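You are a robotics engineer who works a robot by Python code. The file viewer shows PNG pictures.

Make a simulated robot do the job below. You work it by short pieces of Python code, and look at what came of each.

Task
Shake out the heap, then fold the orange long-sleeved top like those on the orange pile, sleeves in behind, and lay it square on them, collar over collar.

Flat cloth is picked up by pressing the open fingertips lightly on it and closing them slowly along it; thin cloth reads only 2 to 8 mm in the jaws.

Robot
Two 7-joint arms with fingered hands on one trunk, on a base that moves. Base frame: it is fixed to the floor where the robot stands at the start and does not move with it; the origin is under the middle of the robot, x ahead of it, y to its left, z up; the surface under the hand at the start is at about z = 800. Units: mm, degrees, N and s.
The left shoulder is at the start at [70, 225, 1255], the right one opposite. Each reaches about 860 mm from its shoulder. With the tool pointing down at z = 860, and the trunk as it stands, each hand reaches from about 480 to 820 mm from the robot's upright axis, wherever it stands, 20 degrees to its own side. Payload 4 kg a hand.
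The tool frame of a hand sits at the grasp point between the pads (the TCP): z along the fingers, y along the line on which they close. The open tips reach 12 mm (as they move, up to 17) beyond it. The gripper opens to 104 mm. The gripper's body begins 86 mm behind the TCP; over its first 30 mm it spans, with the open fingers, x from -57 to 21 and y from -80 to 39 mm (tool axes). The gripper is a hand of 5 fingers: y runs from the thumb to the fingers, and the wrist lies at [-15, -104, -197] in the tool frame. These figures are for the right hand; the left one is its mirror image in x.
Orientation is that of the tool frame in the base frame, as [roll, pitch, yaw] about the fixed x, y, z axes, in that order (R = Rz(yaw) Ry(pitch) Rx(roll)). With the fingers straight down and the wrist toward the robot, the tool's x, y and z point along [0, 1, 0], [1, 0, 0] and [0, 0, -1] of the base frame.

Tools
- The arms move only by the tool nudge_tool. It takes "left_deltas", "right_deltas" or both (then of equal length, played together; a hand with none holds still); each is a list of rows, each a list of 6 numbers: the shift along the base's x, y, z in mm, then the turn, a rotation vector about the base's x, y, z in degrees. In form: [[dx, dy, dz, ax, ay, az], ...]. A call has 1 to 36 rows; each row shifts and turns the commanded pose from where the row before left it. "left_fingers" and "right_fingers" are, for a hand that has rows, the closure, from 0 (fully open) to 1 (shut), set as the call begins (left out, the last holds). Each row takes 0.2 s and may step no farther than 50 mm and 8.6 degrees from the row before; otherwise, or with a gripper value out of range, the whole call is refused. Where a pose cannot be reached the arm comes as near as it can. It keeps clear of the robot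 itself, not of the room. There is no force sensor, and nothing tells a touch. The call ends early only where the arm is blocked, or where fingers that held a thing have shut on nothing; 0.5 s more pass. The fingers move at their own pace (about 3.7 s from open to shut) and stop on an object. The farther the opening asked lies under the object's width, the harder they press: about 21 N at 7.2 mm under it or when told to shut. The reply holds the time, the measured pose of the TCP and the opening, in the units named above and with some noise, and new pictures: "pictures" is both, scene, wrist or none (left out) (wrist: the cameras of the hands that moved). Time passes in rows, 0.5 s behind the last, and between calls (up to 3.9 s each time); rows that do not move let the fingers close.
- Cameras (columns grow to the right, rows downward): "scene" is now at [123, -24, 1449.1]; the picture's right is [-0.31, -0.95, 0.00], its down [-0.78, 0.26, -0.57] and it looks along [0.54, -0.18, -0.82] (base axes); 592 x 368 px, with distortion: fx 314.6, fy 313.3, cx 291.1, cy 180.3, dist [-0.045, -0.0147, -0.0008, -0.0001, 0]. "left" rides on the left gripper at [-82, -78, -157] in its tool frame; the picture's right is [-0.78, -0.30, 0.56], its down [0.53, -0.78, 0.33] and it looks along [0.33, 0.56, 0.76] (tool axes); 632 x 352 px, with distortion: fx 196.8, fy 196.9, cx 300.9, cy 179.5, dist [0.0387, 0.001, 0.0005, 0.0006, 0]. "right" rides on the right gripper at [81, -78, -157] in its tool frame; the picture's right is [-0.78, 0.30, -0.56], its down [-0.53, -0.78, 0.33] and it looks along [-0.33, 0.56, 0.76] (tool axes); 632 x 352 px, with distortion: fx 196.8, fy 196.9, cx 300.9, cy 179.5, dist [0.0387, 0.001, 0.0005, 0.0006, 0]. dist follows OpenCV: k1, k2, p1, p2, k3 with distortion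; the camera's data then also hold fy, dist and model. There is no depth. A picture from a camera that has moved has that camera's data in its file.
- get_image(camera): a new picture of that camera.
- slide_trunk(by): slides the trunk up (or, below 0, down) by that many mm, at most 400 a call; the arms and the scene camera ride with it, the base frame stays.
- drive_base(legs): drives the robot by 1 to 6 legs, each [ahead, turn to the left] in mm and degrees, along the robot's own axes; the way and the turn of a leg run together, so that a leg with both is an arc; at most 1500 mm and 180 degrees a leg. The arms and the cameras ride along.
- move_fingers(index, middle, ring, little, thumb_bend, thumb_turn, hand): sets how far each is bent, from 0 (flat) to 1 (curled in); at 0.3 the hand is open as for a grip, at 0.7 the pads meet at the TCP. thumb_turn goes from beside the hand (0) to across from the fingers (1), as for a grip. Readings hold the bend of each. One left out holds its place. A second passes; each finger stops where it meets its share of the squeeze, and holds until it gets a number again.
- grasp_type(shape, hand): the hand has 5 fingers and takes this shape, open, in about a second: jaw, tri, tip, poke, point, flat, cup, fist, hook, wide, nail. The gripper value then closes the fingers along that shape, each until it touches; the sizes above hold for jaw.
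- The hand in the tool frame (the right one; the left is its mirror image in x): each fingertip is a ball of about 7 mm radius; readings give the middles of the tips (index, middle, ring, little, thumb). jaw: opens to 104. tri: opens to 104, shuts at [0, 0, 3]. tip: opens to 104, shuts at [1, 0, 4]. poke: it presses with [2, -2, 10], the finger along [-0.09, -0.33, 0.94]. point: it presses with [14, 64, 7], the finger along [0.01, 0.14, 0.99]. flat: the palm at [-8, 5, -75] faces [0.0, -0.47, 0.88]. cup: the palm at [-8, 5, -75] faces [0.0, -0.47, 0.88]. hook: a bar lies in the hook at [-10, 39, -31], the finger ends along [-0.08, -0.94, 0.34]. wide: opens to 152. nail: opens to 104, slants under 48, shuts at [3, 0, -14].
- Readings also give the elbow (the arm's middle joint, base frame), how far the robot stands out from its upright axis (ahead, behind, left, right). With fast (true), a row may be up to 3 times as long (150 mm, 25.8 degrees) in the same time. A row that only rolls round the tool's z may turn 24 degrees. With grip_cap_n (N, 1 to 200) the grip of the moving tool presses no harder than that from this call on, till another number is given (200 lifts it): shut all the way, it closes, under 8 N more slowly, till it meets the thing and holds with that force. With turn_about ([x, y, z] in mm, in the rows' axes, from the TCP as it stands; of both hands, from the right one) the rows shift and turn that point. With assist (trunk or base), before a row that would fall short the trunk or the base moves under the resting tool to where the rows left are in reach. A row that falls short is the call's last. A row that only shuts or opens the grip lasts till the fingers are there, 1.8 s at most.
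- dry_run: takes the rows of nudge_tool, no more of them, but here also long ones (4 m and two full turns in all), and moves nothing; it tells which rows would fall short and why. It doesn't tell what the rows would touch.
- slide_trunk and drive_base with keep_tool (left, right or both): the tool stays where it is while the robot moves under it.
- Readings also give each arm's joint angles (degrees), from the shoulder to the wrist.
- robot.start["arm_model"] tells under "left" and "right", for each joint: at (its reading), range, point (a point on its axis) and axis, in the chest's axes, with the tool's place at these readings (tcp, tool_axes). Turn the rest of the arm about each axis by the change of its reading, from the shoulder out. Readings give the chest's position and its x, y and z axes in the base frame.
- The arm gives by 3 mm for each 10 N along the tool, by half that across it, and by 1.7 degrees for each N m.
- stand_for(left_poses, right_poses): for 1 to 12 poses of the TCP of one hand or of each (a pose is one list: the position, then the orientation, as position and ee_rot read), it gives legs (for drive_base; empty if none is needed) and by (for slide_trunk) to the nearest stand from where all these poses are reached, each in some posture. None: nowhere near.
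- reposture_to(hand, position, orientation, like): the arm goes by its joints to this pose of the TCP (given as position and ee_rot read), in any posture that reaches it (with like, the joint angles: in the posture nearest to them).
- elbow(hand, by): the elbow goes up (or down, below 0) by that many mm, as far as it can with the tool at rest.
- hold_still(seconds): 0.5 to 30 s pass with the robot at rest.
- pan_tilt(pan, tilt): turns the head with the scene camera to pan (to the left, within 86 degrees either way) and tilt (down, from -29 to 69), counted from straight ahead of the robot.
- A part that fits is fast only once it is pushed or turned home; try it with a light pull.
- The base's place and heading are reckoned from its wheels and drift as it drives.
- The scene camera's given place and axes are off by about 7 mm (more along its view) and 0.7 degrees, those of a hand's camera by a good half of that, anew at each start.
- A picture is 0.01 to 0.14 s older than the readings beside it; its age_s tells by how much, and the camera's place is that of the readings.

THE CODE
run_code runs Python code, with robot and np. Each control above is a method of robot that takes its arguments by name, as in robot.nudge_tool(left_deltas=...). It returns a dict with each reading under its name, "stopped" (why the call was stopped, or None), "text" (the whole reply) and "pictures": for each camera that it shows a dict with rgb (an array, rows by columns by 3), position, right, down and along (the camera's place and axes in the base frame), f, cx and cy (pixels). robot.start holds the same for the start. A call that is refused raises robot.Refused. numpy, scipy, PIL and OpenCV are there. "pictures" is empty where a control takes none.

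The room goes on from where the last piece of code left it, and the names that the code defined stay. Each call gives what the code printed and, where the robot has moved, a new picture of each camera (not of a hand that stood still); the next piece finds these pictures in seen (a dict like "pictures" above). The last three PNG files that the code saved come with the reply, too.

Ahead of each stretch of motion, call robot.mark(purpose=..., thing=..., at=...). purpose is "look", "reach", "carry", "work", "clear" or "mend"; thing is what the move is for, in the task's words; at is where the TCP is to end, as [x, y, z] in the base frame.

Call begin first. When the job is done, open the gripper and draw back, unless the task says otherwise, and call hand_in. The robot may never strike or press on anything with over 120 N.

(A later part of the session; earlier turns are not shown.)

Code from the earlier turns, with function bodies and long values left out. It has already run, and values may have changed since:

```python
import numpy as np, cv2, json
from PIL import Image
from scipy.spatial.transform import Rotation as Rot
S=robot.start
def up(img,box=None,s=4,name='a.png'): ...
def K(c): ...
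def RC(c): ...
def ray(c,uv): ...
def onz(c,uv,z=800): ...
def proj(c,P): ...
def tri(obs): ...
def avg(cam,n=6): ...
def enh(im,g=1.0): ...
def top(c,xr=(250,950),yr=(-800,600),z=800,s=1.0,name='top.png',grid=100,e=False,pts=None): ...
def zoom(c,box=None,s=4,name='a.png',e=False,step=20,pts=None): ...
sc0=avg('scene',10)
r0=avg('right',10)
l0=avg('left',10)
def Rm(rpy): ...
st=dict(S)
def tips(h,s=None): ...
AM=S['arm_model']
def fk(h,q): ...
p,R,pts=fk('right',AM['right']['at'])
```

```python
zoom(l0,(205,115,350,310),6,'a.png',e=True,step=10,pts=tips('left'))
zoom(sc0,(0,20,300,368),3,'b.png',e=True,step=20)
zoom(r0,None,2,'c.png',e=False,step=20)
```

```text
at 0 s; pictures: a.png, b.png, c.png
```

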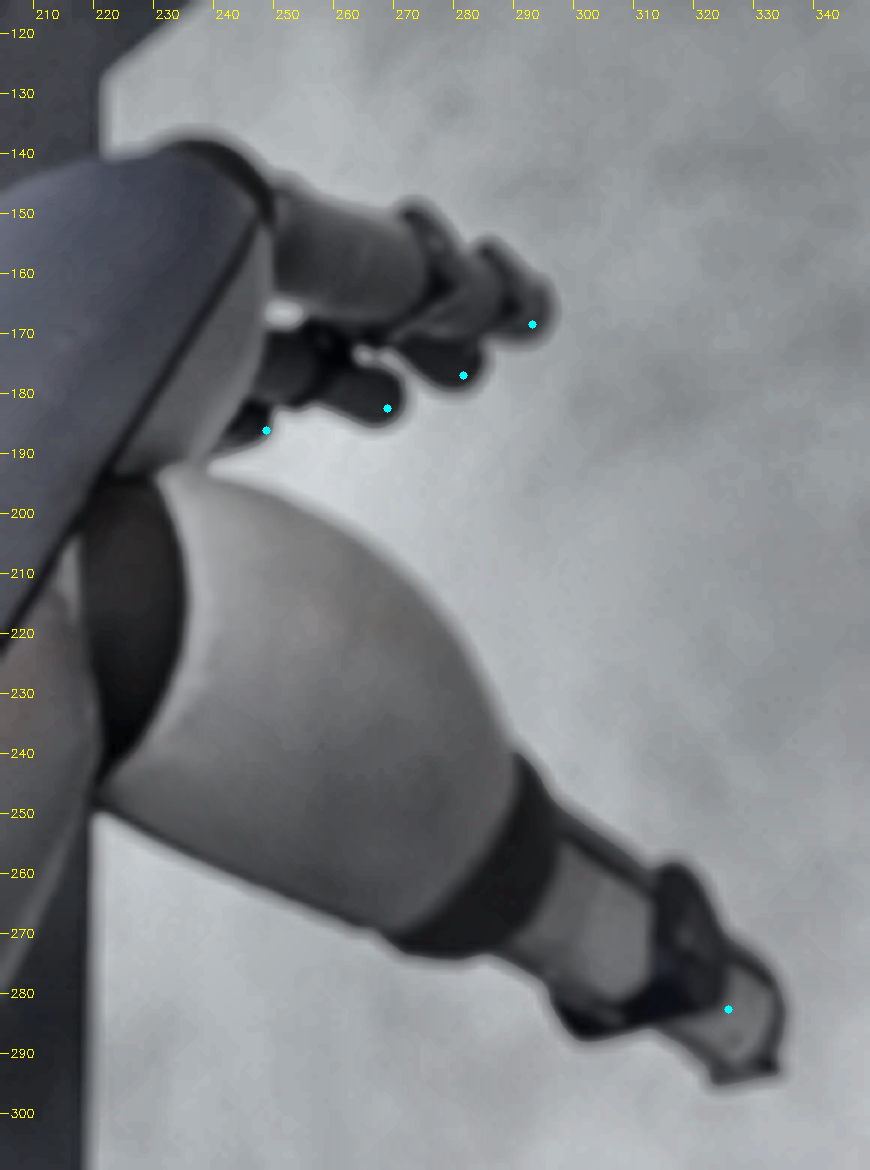

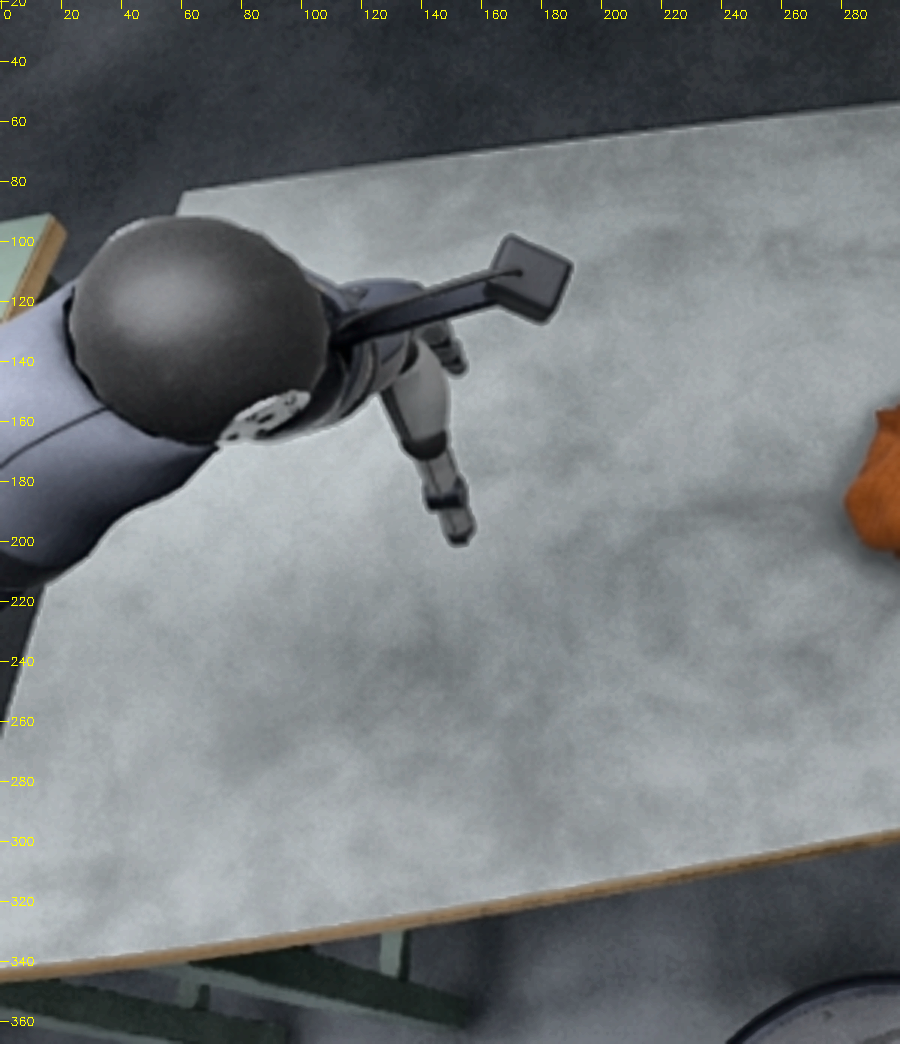

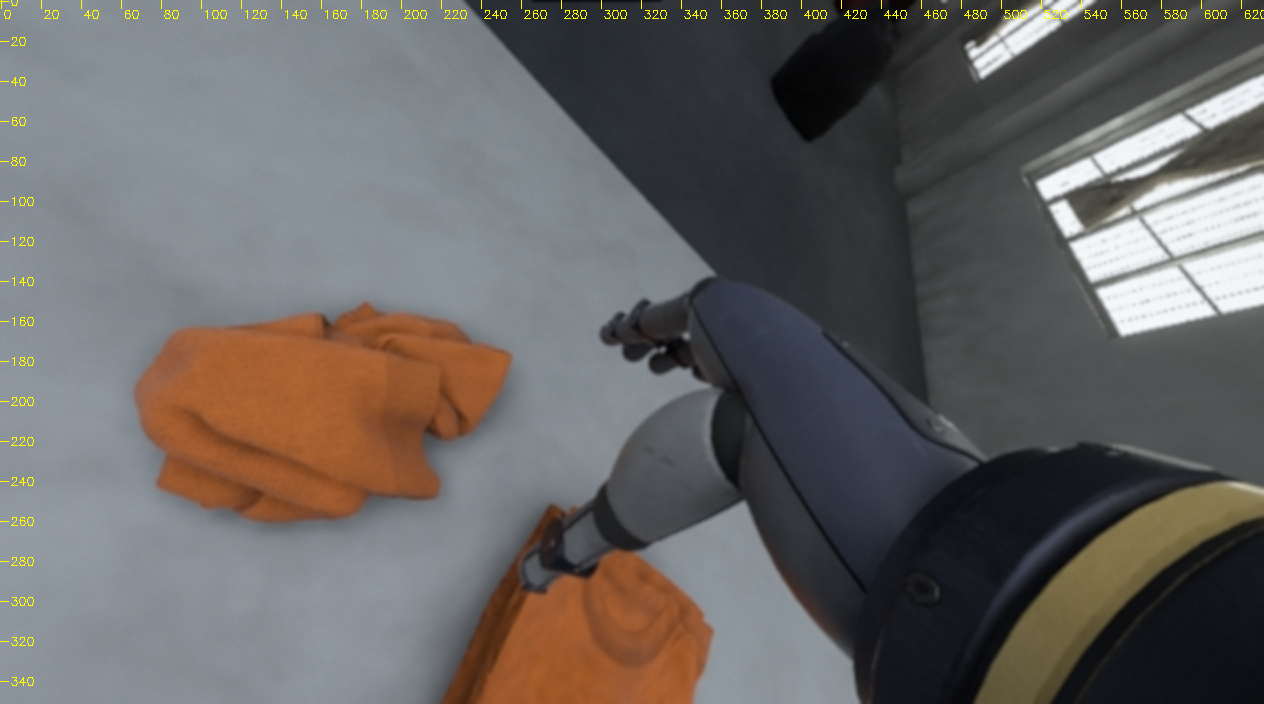

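```python
from scipy.optimize import least_squares
CORR={k:np.zeros(6) for k in ('scene','left','right')}
def fix(c,name,corr=None):
    x=(corr or CORR)[name]; d=dict(c.get('_raw',c)); raw=dict(d); R=RC(d)
    d['position']=np.array(d['position'],float)+x[:3]@R
    R2=Rot.from_rotvec(np.radians(x[3:])).as_matrix().T@R
    d['right'],d['down'],d['along']=R2; d['_raw']=raw; d['name']=name; return d
tl=np.array(S['left_position'])+np.array([[-6,59,3],[11,59,4],[28,60,0],[43,57,-19],[0,-60,2]])@Rm(S['left_ee_rot']).T
tr=np.array(S['right_position'])+np.array([[6,59,3],[-11,59,4],[-28,60,0],[-43,57,-19],[0,-60,2]])@Rm(S['right_ee_rot']).T
KNOWN=[(sc0,'scene',tl[0],(151.7,141),1),(sc0,'scene',tl[4],(153.3,196),1.5),(sc0,'scene',tr[0],(362.7,91),1),(sc0,'scene',tr[1],(370,89.5),1),(sc0,'scene',tr[2],(377.5,86.3),1),(sc0,'scene',tr[4],(393.8,130.5),1.5),
(r0,'right',tr[0],(304.5,166),1),(r0,'right',tr[1],(316.5,174.7),1),(r0,'right',tr[2],(329.3,181.3),1),(r0,'right',tr[4],(268,284.5),2.5),
(l0,'left',tl[0],(291.3,166),1),(l0,'left',tl[1],(279.5,174.5),1),(l0,'left',tl[2],(267,180.7),1),(l0,'left',tl[4],(326,284.5),2.5)]
FEAT=[[(sc0,'scene',(467.5,142.5)),(r0,'right',(356,314.5))],
[(sc0,'scene',(389,159)),(r0,'right',(275,252))],
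[(sc0,'scene',(337.5,133.5)),(r0,'right',(255.5,177.5))],
[(sc0,'scene',(291.7,157)),(r0,'right',(182.5,150.5)),(l0,'left',(499,93.5))],
[(sc0,'scene',(359.5,178)),(r0,'right',(219,246))],
[(sc0,'scene',(61,83.5)),(l0,'left',(221.5,127))]]
def edge(c,u,v0,v1):
    g=c['rgb'].astype(float).mean(2)[v0:v1,u-1:u+2].mean(1); d=np.abs(np.diff(g)); i=d.argmax(); w=d[max(i-2,0):i+3]; return (u,v0+.5+(np.arange(max(i-2,0),max(i-2,0)+len(w))*w).sum()/w.sum())
FAR=[(sc0,'scene',edge(sc0,u,int(83-(u-61)*.115)-8,int(83-(u-61)*.115)+8)) for u in (80,150,220,290,360)]
FAR+=[(r0,'right',edge(r0,u,max(0,int((u-232)*1.11)-8),int((u-232)*1.11)+8)) for u in (245,280,310,340)]
FAR+=[(l0,'left',edge(l0,u,max(0,int(127-(u-221)*.83)-8),int(127-(u-221)*.83)+8)) for u in (240,280,320,360)]
def calib(zt_sig=3):
    P0=[tri([(c,uv) for c,n,uv in f])[0] for f in FEAT]
    def res(x):
        corr={'scene':x[:6],'left':x[6:12],'right':x[12:18]}; zt,ang,dist=x[18:21]; P=x[21:].reshape(-1,3); r=[]
        r+=list(x[:6]/[4,4,7,.5,.5,.5]); r+=list(x[6:12]/[2.5,2.5,4,.3,.3,.3]); r+=list(x[12:18]/[2.5,2.5,4,.3,.3,.3]); r.append((zt-800)/zt_sig)
        for c,n,p,uv,s in KNOWN: r+=list((proj(fix(c,n,corr),p)[0]-uv)/s)
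        for f,p in zip(FEAT,P):
            for c,n,uv in f: r+=list((proj(fix(c,n,corr),p)[0]-uv)/0.8)
        r.append((P[5][2]-zt)/1)
        for c,n,uv in FAR:
            p=onz(fix(c,n,corr),uv,zt)[0]; r.append((p[0]*np.cos(ang)+p[1]*np.sin(ang)-dist)/4)
        return np.array(r)
    o=least_squares(res,np.r_[np.zeros(18),800,-.13,1090,np.ravel(P0)],loss='soft_l1',x_scale='jac')
    x=o.x; CORR.update(scene=x[:6],left=x[6:12],right=x[12:18]); print({k:v.round(2) for k,v in CORR.items()},x[18],np.degrees(x[19]),x[20]); print(x[21:].reshape(-1,3).round(0)); print(np.abs(o.fun).max(),np.sqrt((o.fun**2).mean()))
calib(6)
sc=fix(sc0,'scene'); rr=fix(r0,'right'); ll=fix(l0,'left')
print('collar bottom',tri([(sc,(437,165.5)),(rr,(314,333))]))
print('hem upper end',tri([(sc,(329,150)),(rr,(218.5,182.5))]))
print('band upper end',tri([(sc,(318,155)),(rr,(192,176.5)),(ll,(611,52))]))
print(onz(sc,[(0,342),(290,297.5),(540,247),(0,264),(15,214)]))
top(sc,(250,650),(-700,-100),z=865,s=2.2,grid=50,e=True)
```

```text
{'scene': array([-1.03, -0.35,  5.71, -0.38, -0.28,  0.07]), 'left': array([ 1.4 ,  1.92,  3.95, -0.12,  0.13,  0.17]), 'right': array([4.28, 1.78, 3.58, 0.  , 0.22, 0.06])} 800.0591290972096 -7.887687326025255 1085.545724407612
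[[ 484. -606.  853.]
 [ 530. -422.  802.]
 [ 630. -313.  834.]
 [ 616. -182.  804.]
 [ 498. -320.  806.]
 [1161.  447.  800.]]
1.711376286322557 0.3899018648391475
collar bottom (array([ 434. , -480.6,  880.7]), [9.7, 9.7])
hem upper end (array([ 574.1, -262.9,  851. ]), [2.7, 2.7])
band upper end (array([ 557.1, -227.3,  865.7]), [2.4, 1.4, 1.5])
[[ 358.33075102  506.6964413   800.        ]
 [ 278.82377611  -68.32694163  800.        ]
 [ 199.87867025 -631.20009235  800.        ]
 [ 534.85854976  528.71359279  800.        ]
 [ 663.41110467  511.82269565  800.        ]]
at 0 s; pictures: top.png
```

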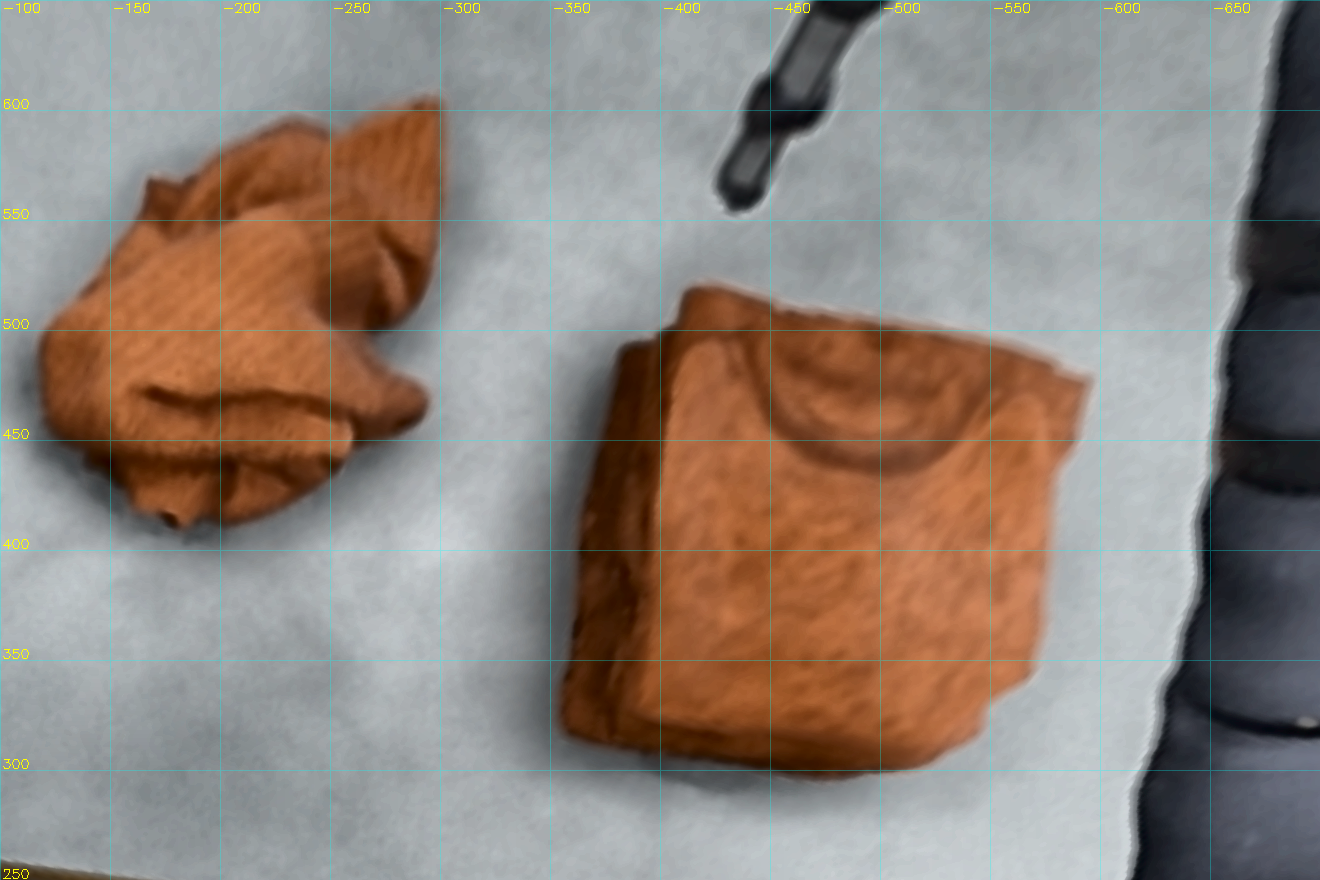

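```python
from scipy.interpolate import PchipInterpolator
from scipy.spatial.transform import Slerp
R0=np.array([[0,1,0],[1,0,0],[0,0,-1.]])
def ori(yaw=0,tilt=0,roll=0):
    # tilt>0: fingers point forward; roll>0: fingers point to the left; then yaw about z
    return Rot.from_euler('z',yaw,degrees=True).as_matrix()@Rot.from_euler('y',-tilt,degrees=True).as_matrix()@Rot.from_euler('x',roll,degrees=True).as_matrix()@R0
def pose(h): return np.array(st[h+'_position'],float),Rm(st[h+'_ee_rot'])
def upd(r,show=True):
    for k,v in r.items():
        if k!='pictures': st[k]=v
    if show:
        print('t',r.get('time_s'),'stopped:',r.get('stopped'),'| chest',st['chest position'],'base',st['robot x, y, heading'])
        for h in ('left','right'): print(' ',h,st[h+'_position'],st[h+'_ee_rot'],'w',st[h+'_gripper_width'],'q',st[h+'_joint angles'],'elb',st[h+'_elbow'])
    return r
def mkrows(W,step=40,astep=7,n=None,ease=True,smooth=True):
    # W: {hand:[(p,R),...]} same number of waypoints; current pose is prepended
    D={}
    for h,w in W.items():
        p,R=pose(h); P=[p];Rs=[R]
        for a in w:
            P.append(np.array(a[0],float) if a[0] is not None else P[-1]); Rs.append(a[1] if a[1] is not None else Rs[-1])
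        D[h]=(np.array(P),Rot.from_matrix(Rs))
    seg=np.max([np.maximum(np.linalg.norm(np.diff(P,axis=0),axis=1)/step,np.degrees((Rs[1:]*Rs[:-1].inv()).magnitude())/astep) for P,Rs in D.values()],axis=0)+1e-3
    T=np.r_[0,np.cumsum(seg)]; N=n or max(1,int(np.ceil(T[-1]+(1.5 if ease else 0))))
    while True:
        w=np.ones(N)
        if ease and N>3: w[0]=w[-1]=.4; w[1]=w[-2]=.8
        t=np.clip(np.r_[0,np.cumsum(w)]/w.sum()*T[-1],0,T[-1]); out={}; ok=True
        for h,(P,Rs) in D.items():
            pp=PchipInterpolator(T,P)(t) if smooth and len(T)>2 else np.array([np.interp(t,T,P[:,i]) for i in range(3)]).T
            rr_=Slerp(T,Rs)(t); rows=np.c_[np.diff(pp,axis=0),np.degrees((rr_[1:]*rr_[:-1].inv()).as_rotvec())]
            if np.linalg.norm(rows[:,:3],axis=1).max()>49.5 or np.linalg.norm(rows[:,3:],axis=1).max()>8.5: ok=False
            out[h]=rows
        if ok: return out
        N+=1
def dry(W,**k):
    rows=mkrows(W,**k); r=robot.dry_run(**{h+'_deltas':v.tolist() for h,v in rows.items()}); print(len(list(rows.values())[0]),'rows:',r['text']); return r
def go(W,fing=None,show=True,extra=None,**k):
    rows=mkrows(W,**k); N=len(list(rows.values())[0])
    for i in range(0,N,36):
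        a={h+'_deltas':v[i:i+36].tolist() for h,v in rows.items()}
        for h,f in (fing or {}).items(): a[h+'_fingers']=f
        a.update(extra or {})
        r=upd(robot.nudge_tool(**a),show and i+36>=N)
        if r['stopped']: print('STOP',r['stopped'],r['text'][:600]); break
    return r
def cam(n,k=4): return fix(avg(n,k),n)
W={'right':[((496,-308,900),ori(-12))]}
dry(W)
robot.mark(purpose='reach',thing='hem of the orange top in the heap',at=[496,-308,813])
r=go(W,{'right':0.4})
print(st['right_fingertips'])
c=cam('right'); zoom(c,(60,60,420,352),3.5,'a.png',e=True,pts=[(498,-320,806),(574,-263,851),(496,-308,805)])
```

```text
5 rows: every row is in reach
right fingertips at the last pose, as now bent (base frame): [[554.0, -314.0, 897.0], [551.0, -331.0, 896.0], [548.0, -347.0, 900.0], [543.0, -362.0, 919.0], [438.0, -296.0, 898.0]]
t 1.5 stopped: None | chest [0.3, -0.0, 1255.4] base [-0.1, -4.5, -0.1]
  left [500.7, 104.5, 1029.0] [-179.9, 0.0, 90.0] w 103.7 q [63.9, 36.9, -66.3, 122.3, 39.4, -97.0, 71.2] elb [320.0, 408.0, 1142.0]
  right [496.3, -307.8, 899.8] [179.9, -0.2, 77.9] w 63.4 q [8.1, 40.2, -13.8, 117.8, 20.3, -81.0, 39.3] elb [125.0, -434.0, 1006.0]
[[6.0, 37.6, 4.9], [-11.4, 38.2, 4.2], [-26.6, 39.1, 0.4], [-41.1, 39.7, -11.9], [0.4, -39.1, 2.6]]
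at 2 s; pictures: scene, right, a.png
```

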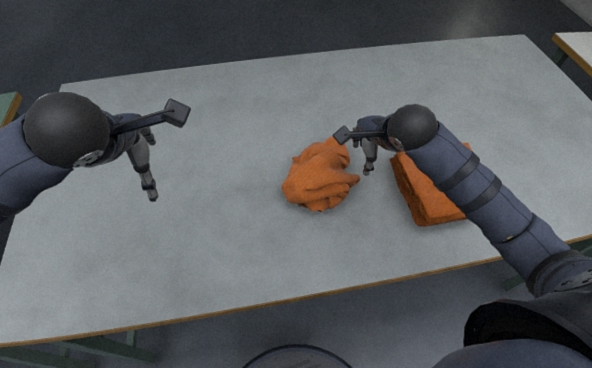

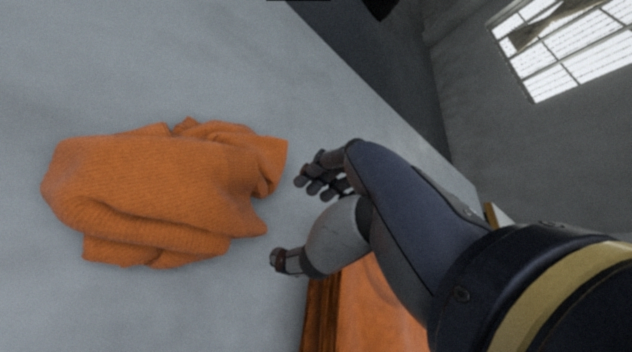

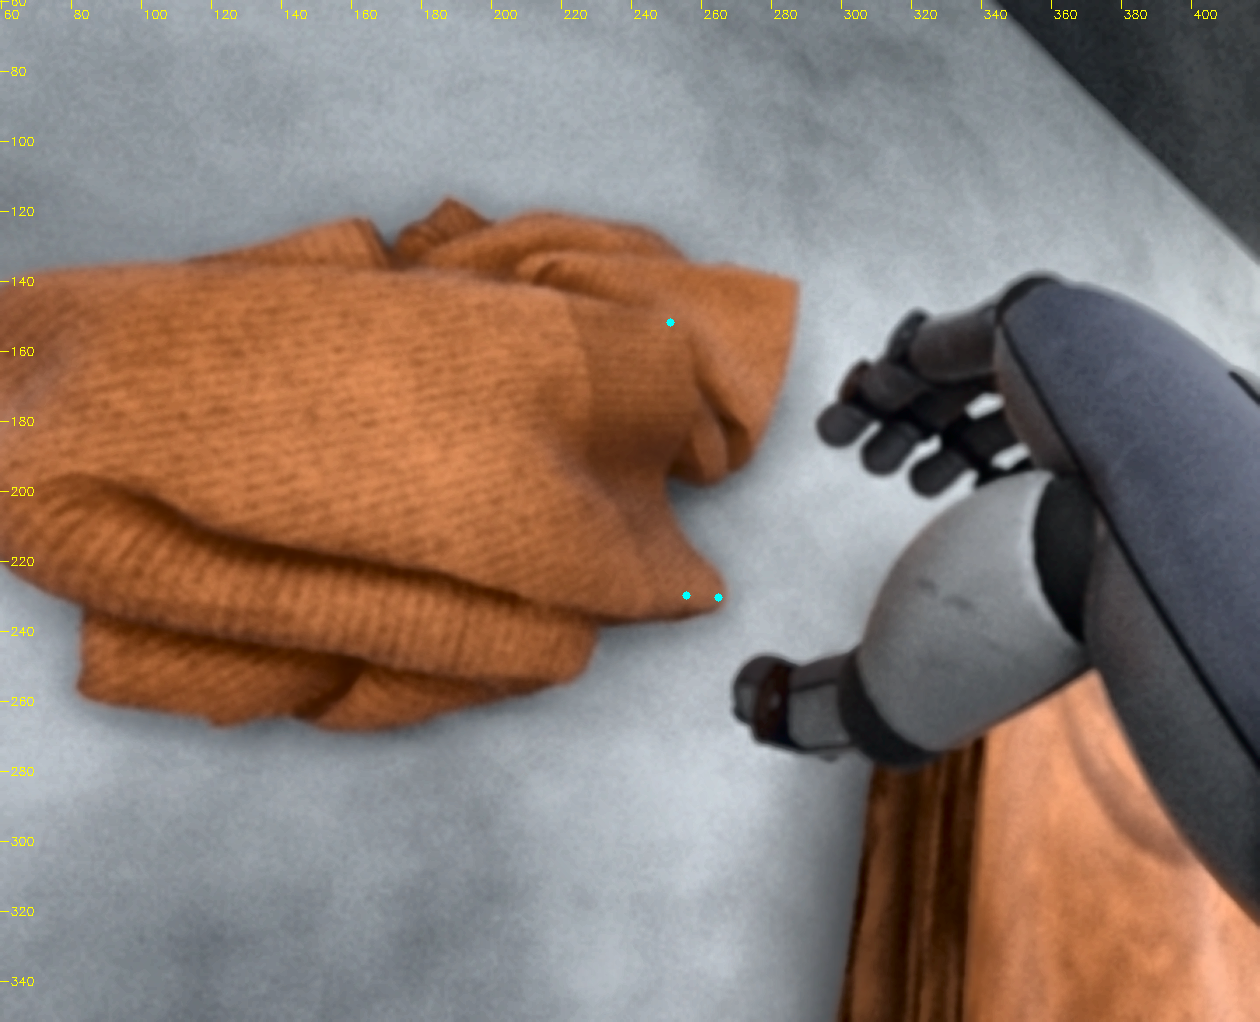

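```python
r1=c
print('hem end',tri([(sc,(359.5,178)),(rr,(219,244)),(r1,(266.5,229))]))
print('fold',tri([(sc,(343,168)),(rr,(224,219)),(r1,(263,197))]))
print('band low',tri([(sc,(350,183)),(rr,(197,247)),(r1,(243,236))]))
print('notch',tri([(sc,(341,169)),(rr,(211,216)),(r1,(250,197))]))
print('tip',tri([(sc,(337.5,133.5)),(rr,(255.5,177.5)),(r1,(287.5,141))]))
print('corner',tri([(sc,(291.7,157)),(rr,(182.5,150.5)),(r1,(188,116))]))
top(r1,(420,660),(-400,-120),z=808,s=4,grid=20,e=True)
zoom(r1,(290,240,440,352),8,'a.png',e=True,step=10)
```

```text
hem end (array([ 500. , -320.6,  804.9]), [1.7, 2.5, 1.9])
fold (array([ 546. , -305.2,  794.5]), [6.3, 1.9, 5.5])
band low (array([ 482.6, -288. ,  819.8]), [2.1, 0.8, 1.3])
notch (array([ 531.7, -283.7,  817. ]), [1.0, 2.1, 2.1])
tip (array([ 628.7, -313. ,  836.5]), [0.8, 0.7, 0.8])
corner (array([ 616.1, -182.6,  802.9]), [0.2, 0.5, 0.7])
at 2 s; pictures: top.png, a.png
```

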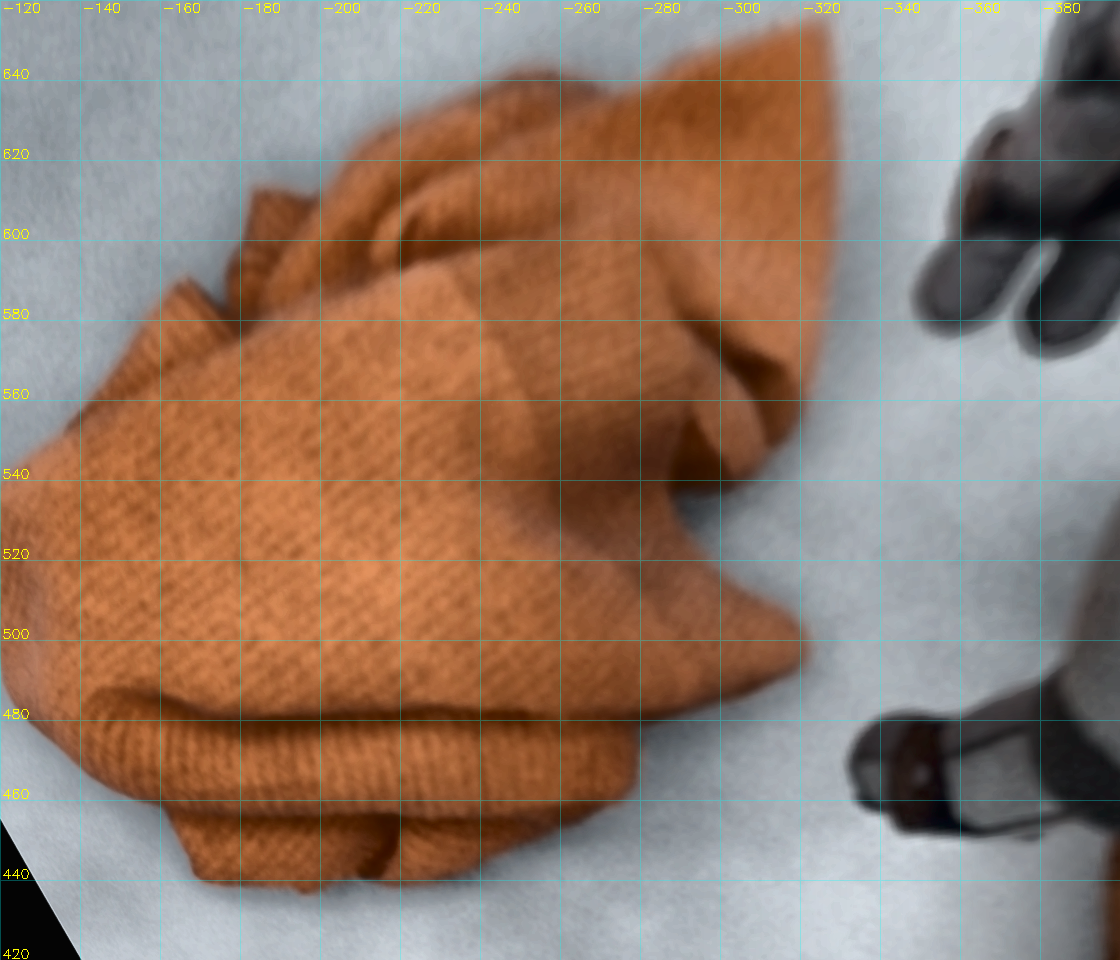

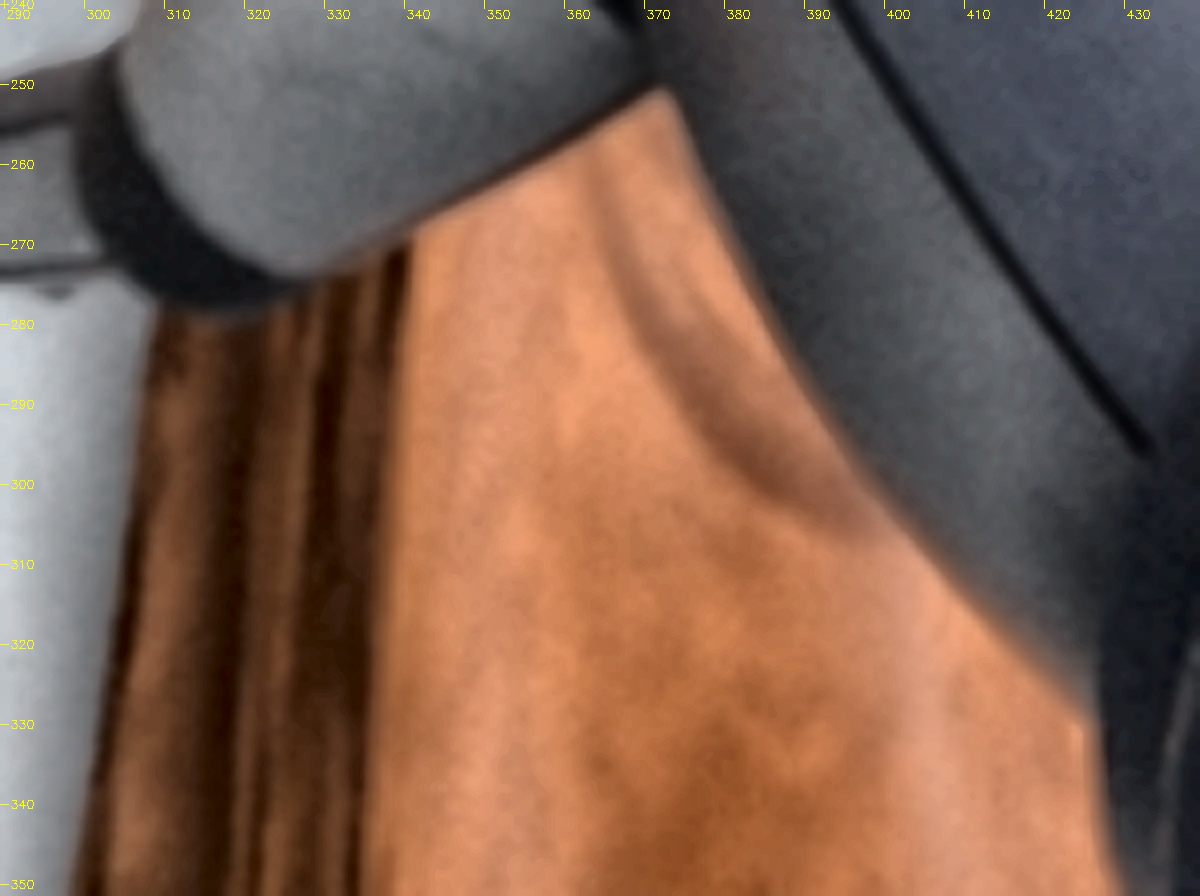

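```python
def grip(f,n=1,show=True,**k):
    a={}
    for h,v in f.items(): a[h+'_deltas']=[[0]*6]*n; a[h+'_fingers']=v
    return upd(robot.nudge_tool(**a,**k),show)
robot.mark(purpose='reach',thing='hem of the orange top in the heap',at=[494,-299,813])
r=go({'right':[((494,-299,813),ori(-6))]},{'right':0.47},step=30)
print(st['right_fingertips'])
r=grip({'right':1.0})
print(st['right_fingertips'],st['right_bend']); print(r['text'][:300])
c=cam('right'); zoom(c,(160,100,420,300),4.5,'a.png',e=True)
```

```text
t 2.9 stopped: None | chest [0.2, -0.2, 1255.4] base [-0.1, -4.5, -0.1]
  left [500.6, 104.4, 1029.0] [-179.9, 0.0, 90.0] w 103.7 q [63.9, 36.9, -66.3, 122.3, 39.4, -97.0, 71.2] elb [320.0, 408.0, 1142.0]
  right [493.9, -298.8, 812.9] [-179.7, 0.1, 84.2] w 54.5 q [3.1, 38.0, -18.1, 107.8, 17.3, -65.0, 34.2] elb [103.0, -423.0, 993.0]
[[6.2, 34.0, 4.4], [-10.9, 33.7, 4.4], [-26.7, 35.7, -0.5], [-42.6, 37.2, -12.7], [-0.1, -34.9, 2.9]]
t 5.8 stopped: None | chest [0.0, -0.0, 1255.4] base [-0.1, -4.5, -0.1]
  left [500.5, 104.6, 1029.1] [-179.9, 0.0, 90.0] w 103.7 q [63.9, 36.9, -66.3, 122.3, 39.4, -97.0, 71.2] elb [320.0, 408.0, 1142.0]
  right [493.9, -298.6, 813.7] [-179.8, 0.1, 84.2] w 0.0 q [3.1, 38.0, -18.0, 107.9, 17.3, -65.1, 34.2] elb [103.0, -423.0, 993.0]
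[[7.5, 2.1, 3.8], [-10.5, 2.6, 4.2], [-26.7, -1.1, 0.5], [-43.7, 1.8, -12.0], [-0.4, -8.8, 4.3]] [0.69, 0.71, 0.72, 0.72, 0.7, 1.0]
time_s: 5.8
left_position: [500.5, 104.6, 1029.1]
left_ee_rot: [-179.9, 0.0, 90.0]
left_gripper_width: 103.7
left_shape: jaw
left_bend: [0.3, 0.3, 0.3, 0.3, 0.3, 0.97]
left_fingertips: [[-6.4, 58.1, 2.7], [11.5, 58.5, 3.4], [28.0, 60.2, -0.1], [42.8, 57.2, -18.5], [0.3, -59.1, 1.3]]
left_joint angle
at 6 s; pictures: scene, right, a.png
```

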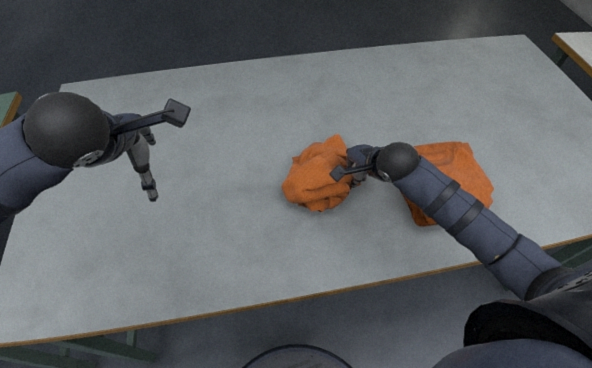

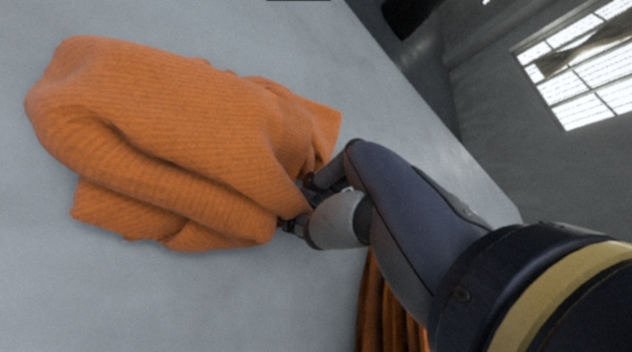

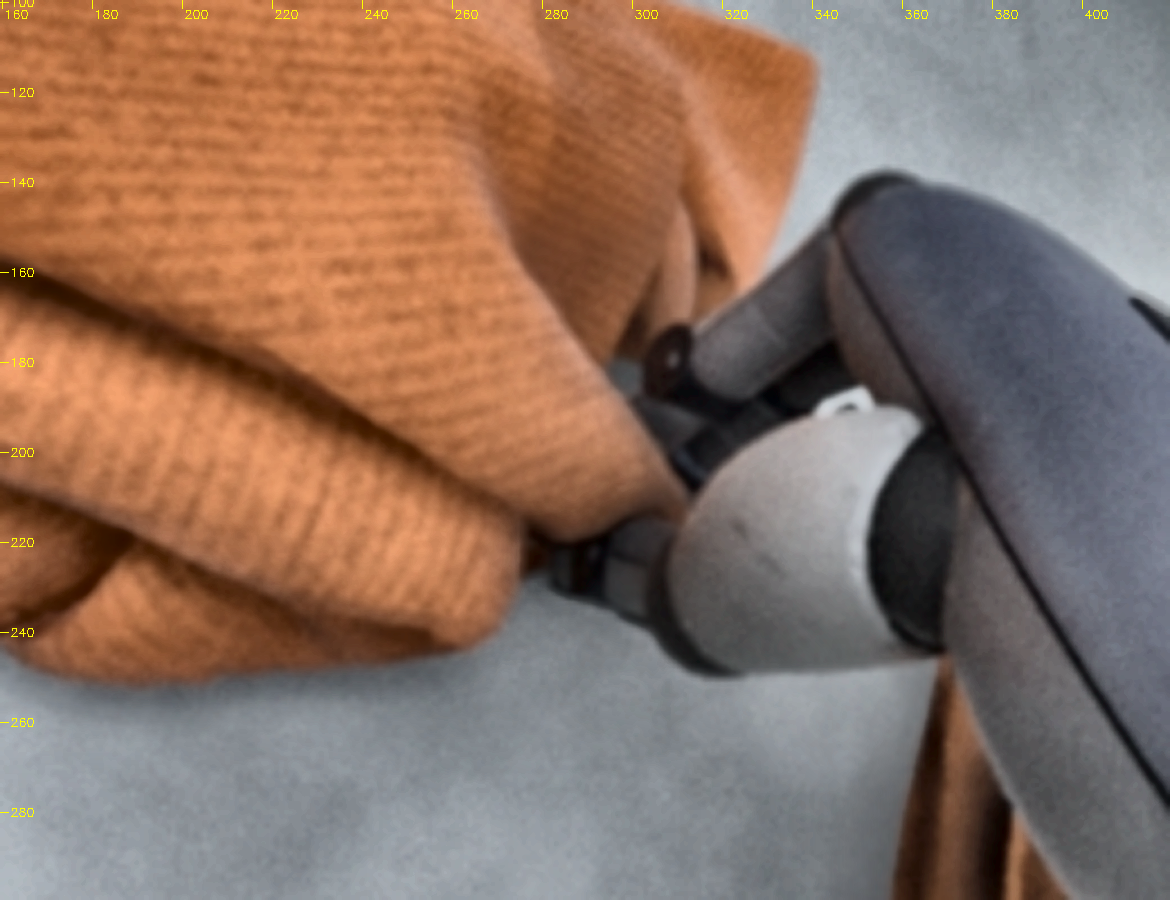

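```python
W={'right':[((505,-285,880),ori(-3,3)),((545,-230,1020),ori(5,20))]}
dry(W)
robot.mark(purpose='work',thing='lift the heap to shake it out',at=[545,-230,1020])
r=go(W,step=35)
print(st['right_fingertips'])
```

```text
8 rows: every row is in reach
right fingertips at the last pose, as now bent (base frame): [[550.0, -222.0, 1017.0], [551.0, -241.0, 1017.0], [546.0, -257.0, 1019.0], [546.0, -273.0, 1032.0], [539.0, -231.0, 1013.0]]
t 8.0 stopped: None | chest [0.3, 0.1, 1255.4] base [-0.1, -4.5, -0.1]
  left [500.7, 104.6, 1029.0] [-179.9, 0.0, 90.0] w 103.7 q [63.9, 36.9, -66.3, 122.3, 39.4, -97.0, 71.2] elb [320.0, 408.0, 1142.0]
  right [544.9, -229.8, 1020.5] [160.1, 0.0, 94.7] w 0.0 q [18.4, 37.9, -17.3, 126.5, 19.7, -74.8, 31.2] elb [171.0, -423.0, 1011.0]
[[6.2, 3.7, 5.2], [-10.5, 2.6, 4.2], [-26.7, -1.1, 0.5], [-43.7, 1.8, -12.0], [-1.0, -8.1, 4.5]]
at 8 s; pictures: scene, right
```

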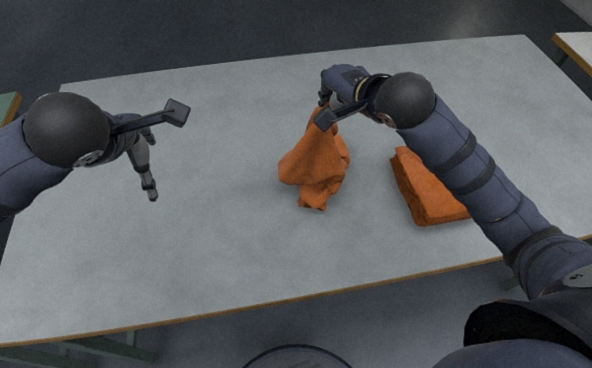

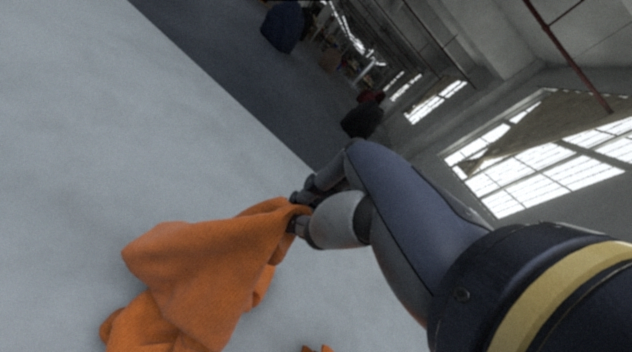

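```python
W={'right':[((600,-150,1250),ori(12,45)),((630,-80,1520),ori(20,70))]}
r=dry(W)
if 'every row' in r['text']:
    robot.mark(purpose='work',thing='lift the heap to shake it out',at=[630,-80,1520])
    r=go(W,step=42)
    r=upd(robot.pan_tilt(pan=-6,tilt=24),False)
    c=cam('scene'); zoom(c,(170,0,430,368),3,'a.png',e=True)
    cl=cam('left'); zoom(cl,None,2,'b.png')
```

```text
15 rows: every row is in reach
right fingertips at the last pose, as now bent (base frame): [[633.0, -73.0, 1521.0], [638.0, -89.0, 1521.0], [640.0, -106.0, 1518.0], [635.0, -124.0, 1525.0], [631.0, -81.0, 1510.0]]
t 11.9 stopped: None | chest [0.5, -0.1, 1255.3] base [-0.1, -4.5, -0.1]
  left [500.8, 104.5, 1028.9] [-179.9, 0.0, 90.0] w 103.7 q [63.9, 36.9, -66.3, 122.3, 39.4, -97.0, 71.2] elb [320.0, 408.0, 1141.0]
  right [630.1, -80.5, 1519.0] [109.8, 0.2, 110.1] w 0.0 q [77.6, 13.0, -21.6, 103.1, 19.1, -63.0, 23.3] elb [390.0, -292.0, 1204.0]
at 15 s; pictures: scene, right, a.png, b.png
```

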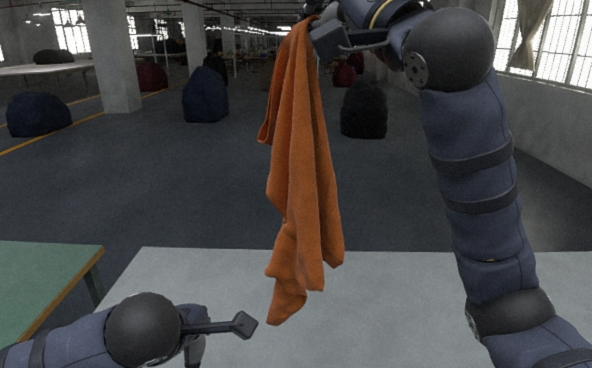

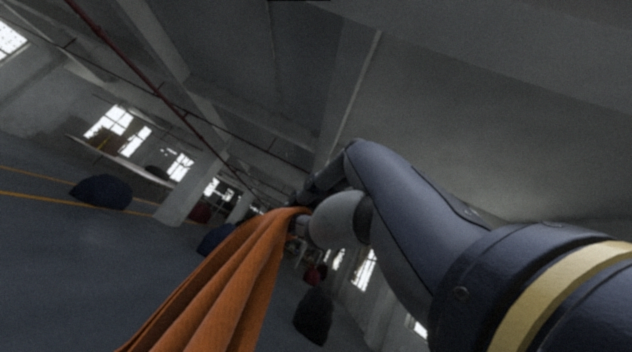

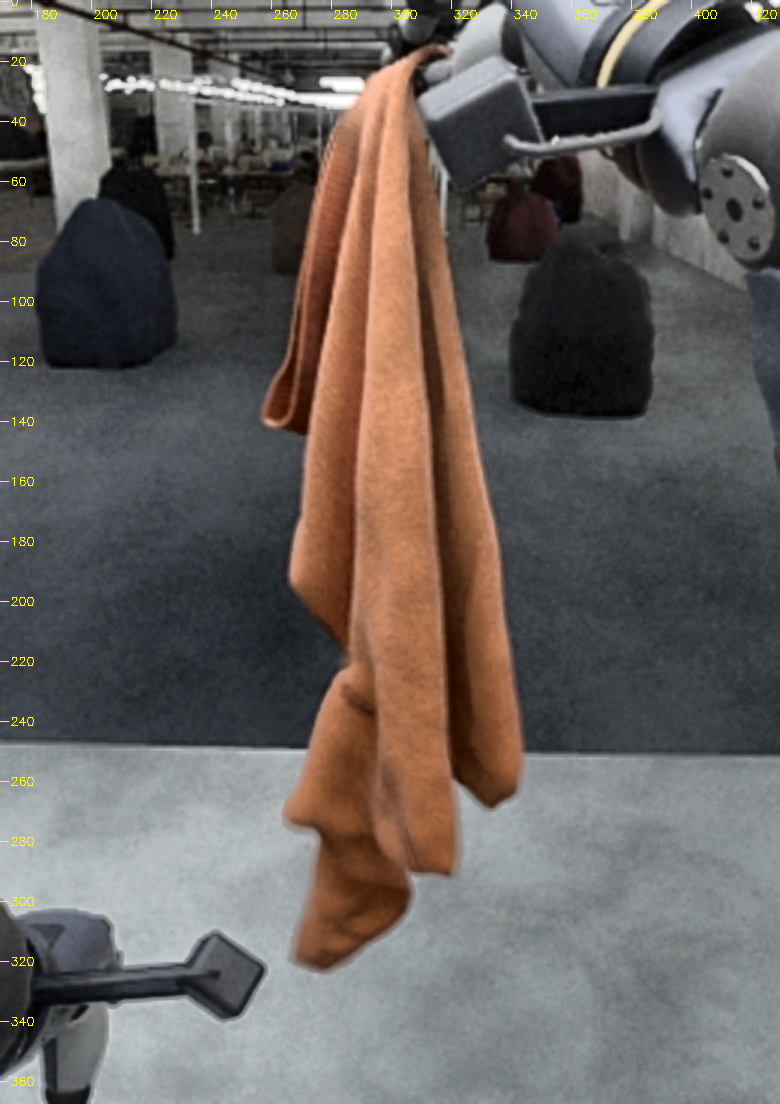

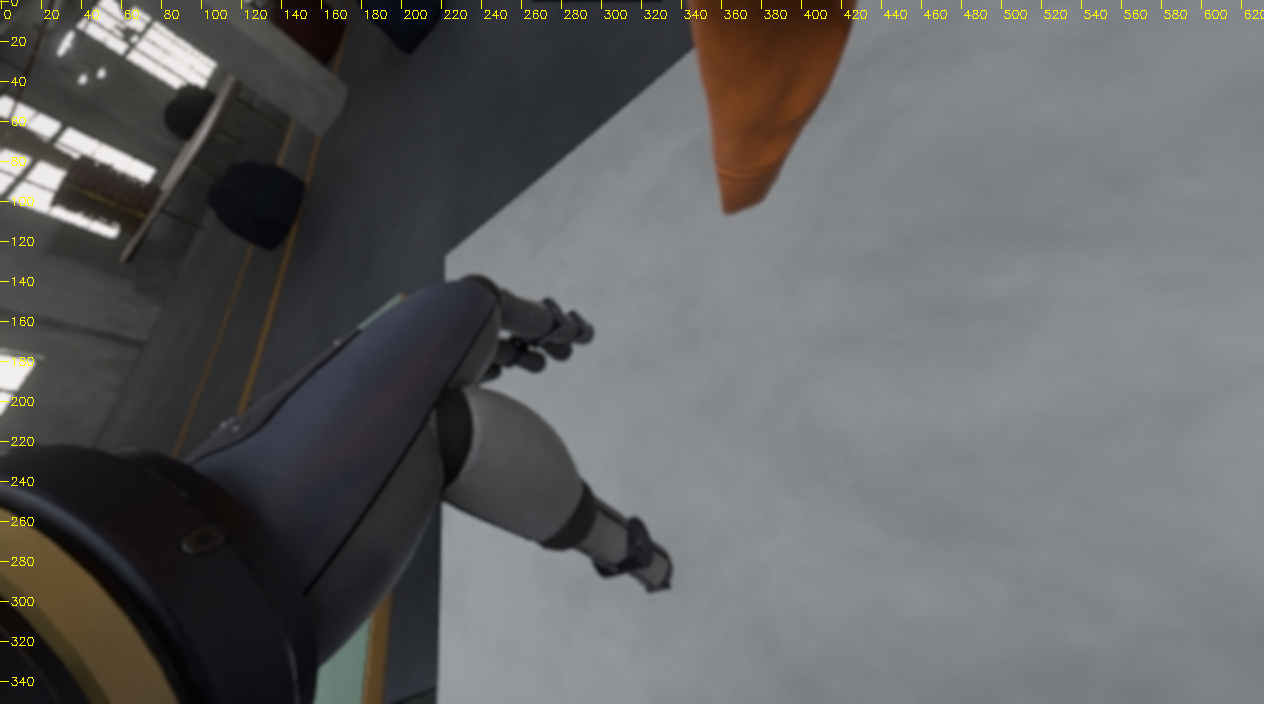

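```python
s1=cam('scene',10); zoom(s1,(235,0,350,160),7,'a.png',e=True,step=10); zoom(s1,(240,160,360,335),6,'b.png',e=True,step=10)
r2=cam('right',6); zoom(r2,(100,170,360,352),4.5,'c.png',e=True)
def onx(c,uv,x):
    d=ray(c,uv); o=np.array(c['position'],float); return o+d*((x-o[0])/d[:,0])[:,None]
print(onx(s1,[(258,139),(268,195),(335,268),(318,290),(266,274),(275,322)],640).round(0))
print(tri([(s1,(272,321)),(cl,(362,106))]))
```

```text
[[ 640.   -6. 1351.]
 [ 640.  -19. 1250.]
 [ 640. -146. 1079.]
 [ 640. -114. 1025.]
 [ 640.   -9. 1077.]
 [ 640.  -23.  942.]]
(array([727.7, -17.4, 849.3]), [1.9, 1.9])
at 15 s; pictures: a.png, b.png, c.png
```

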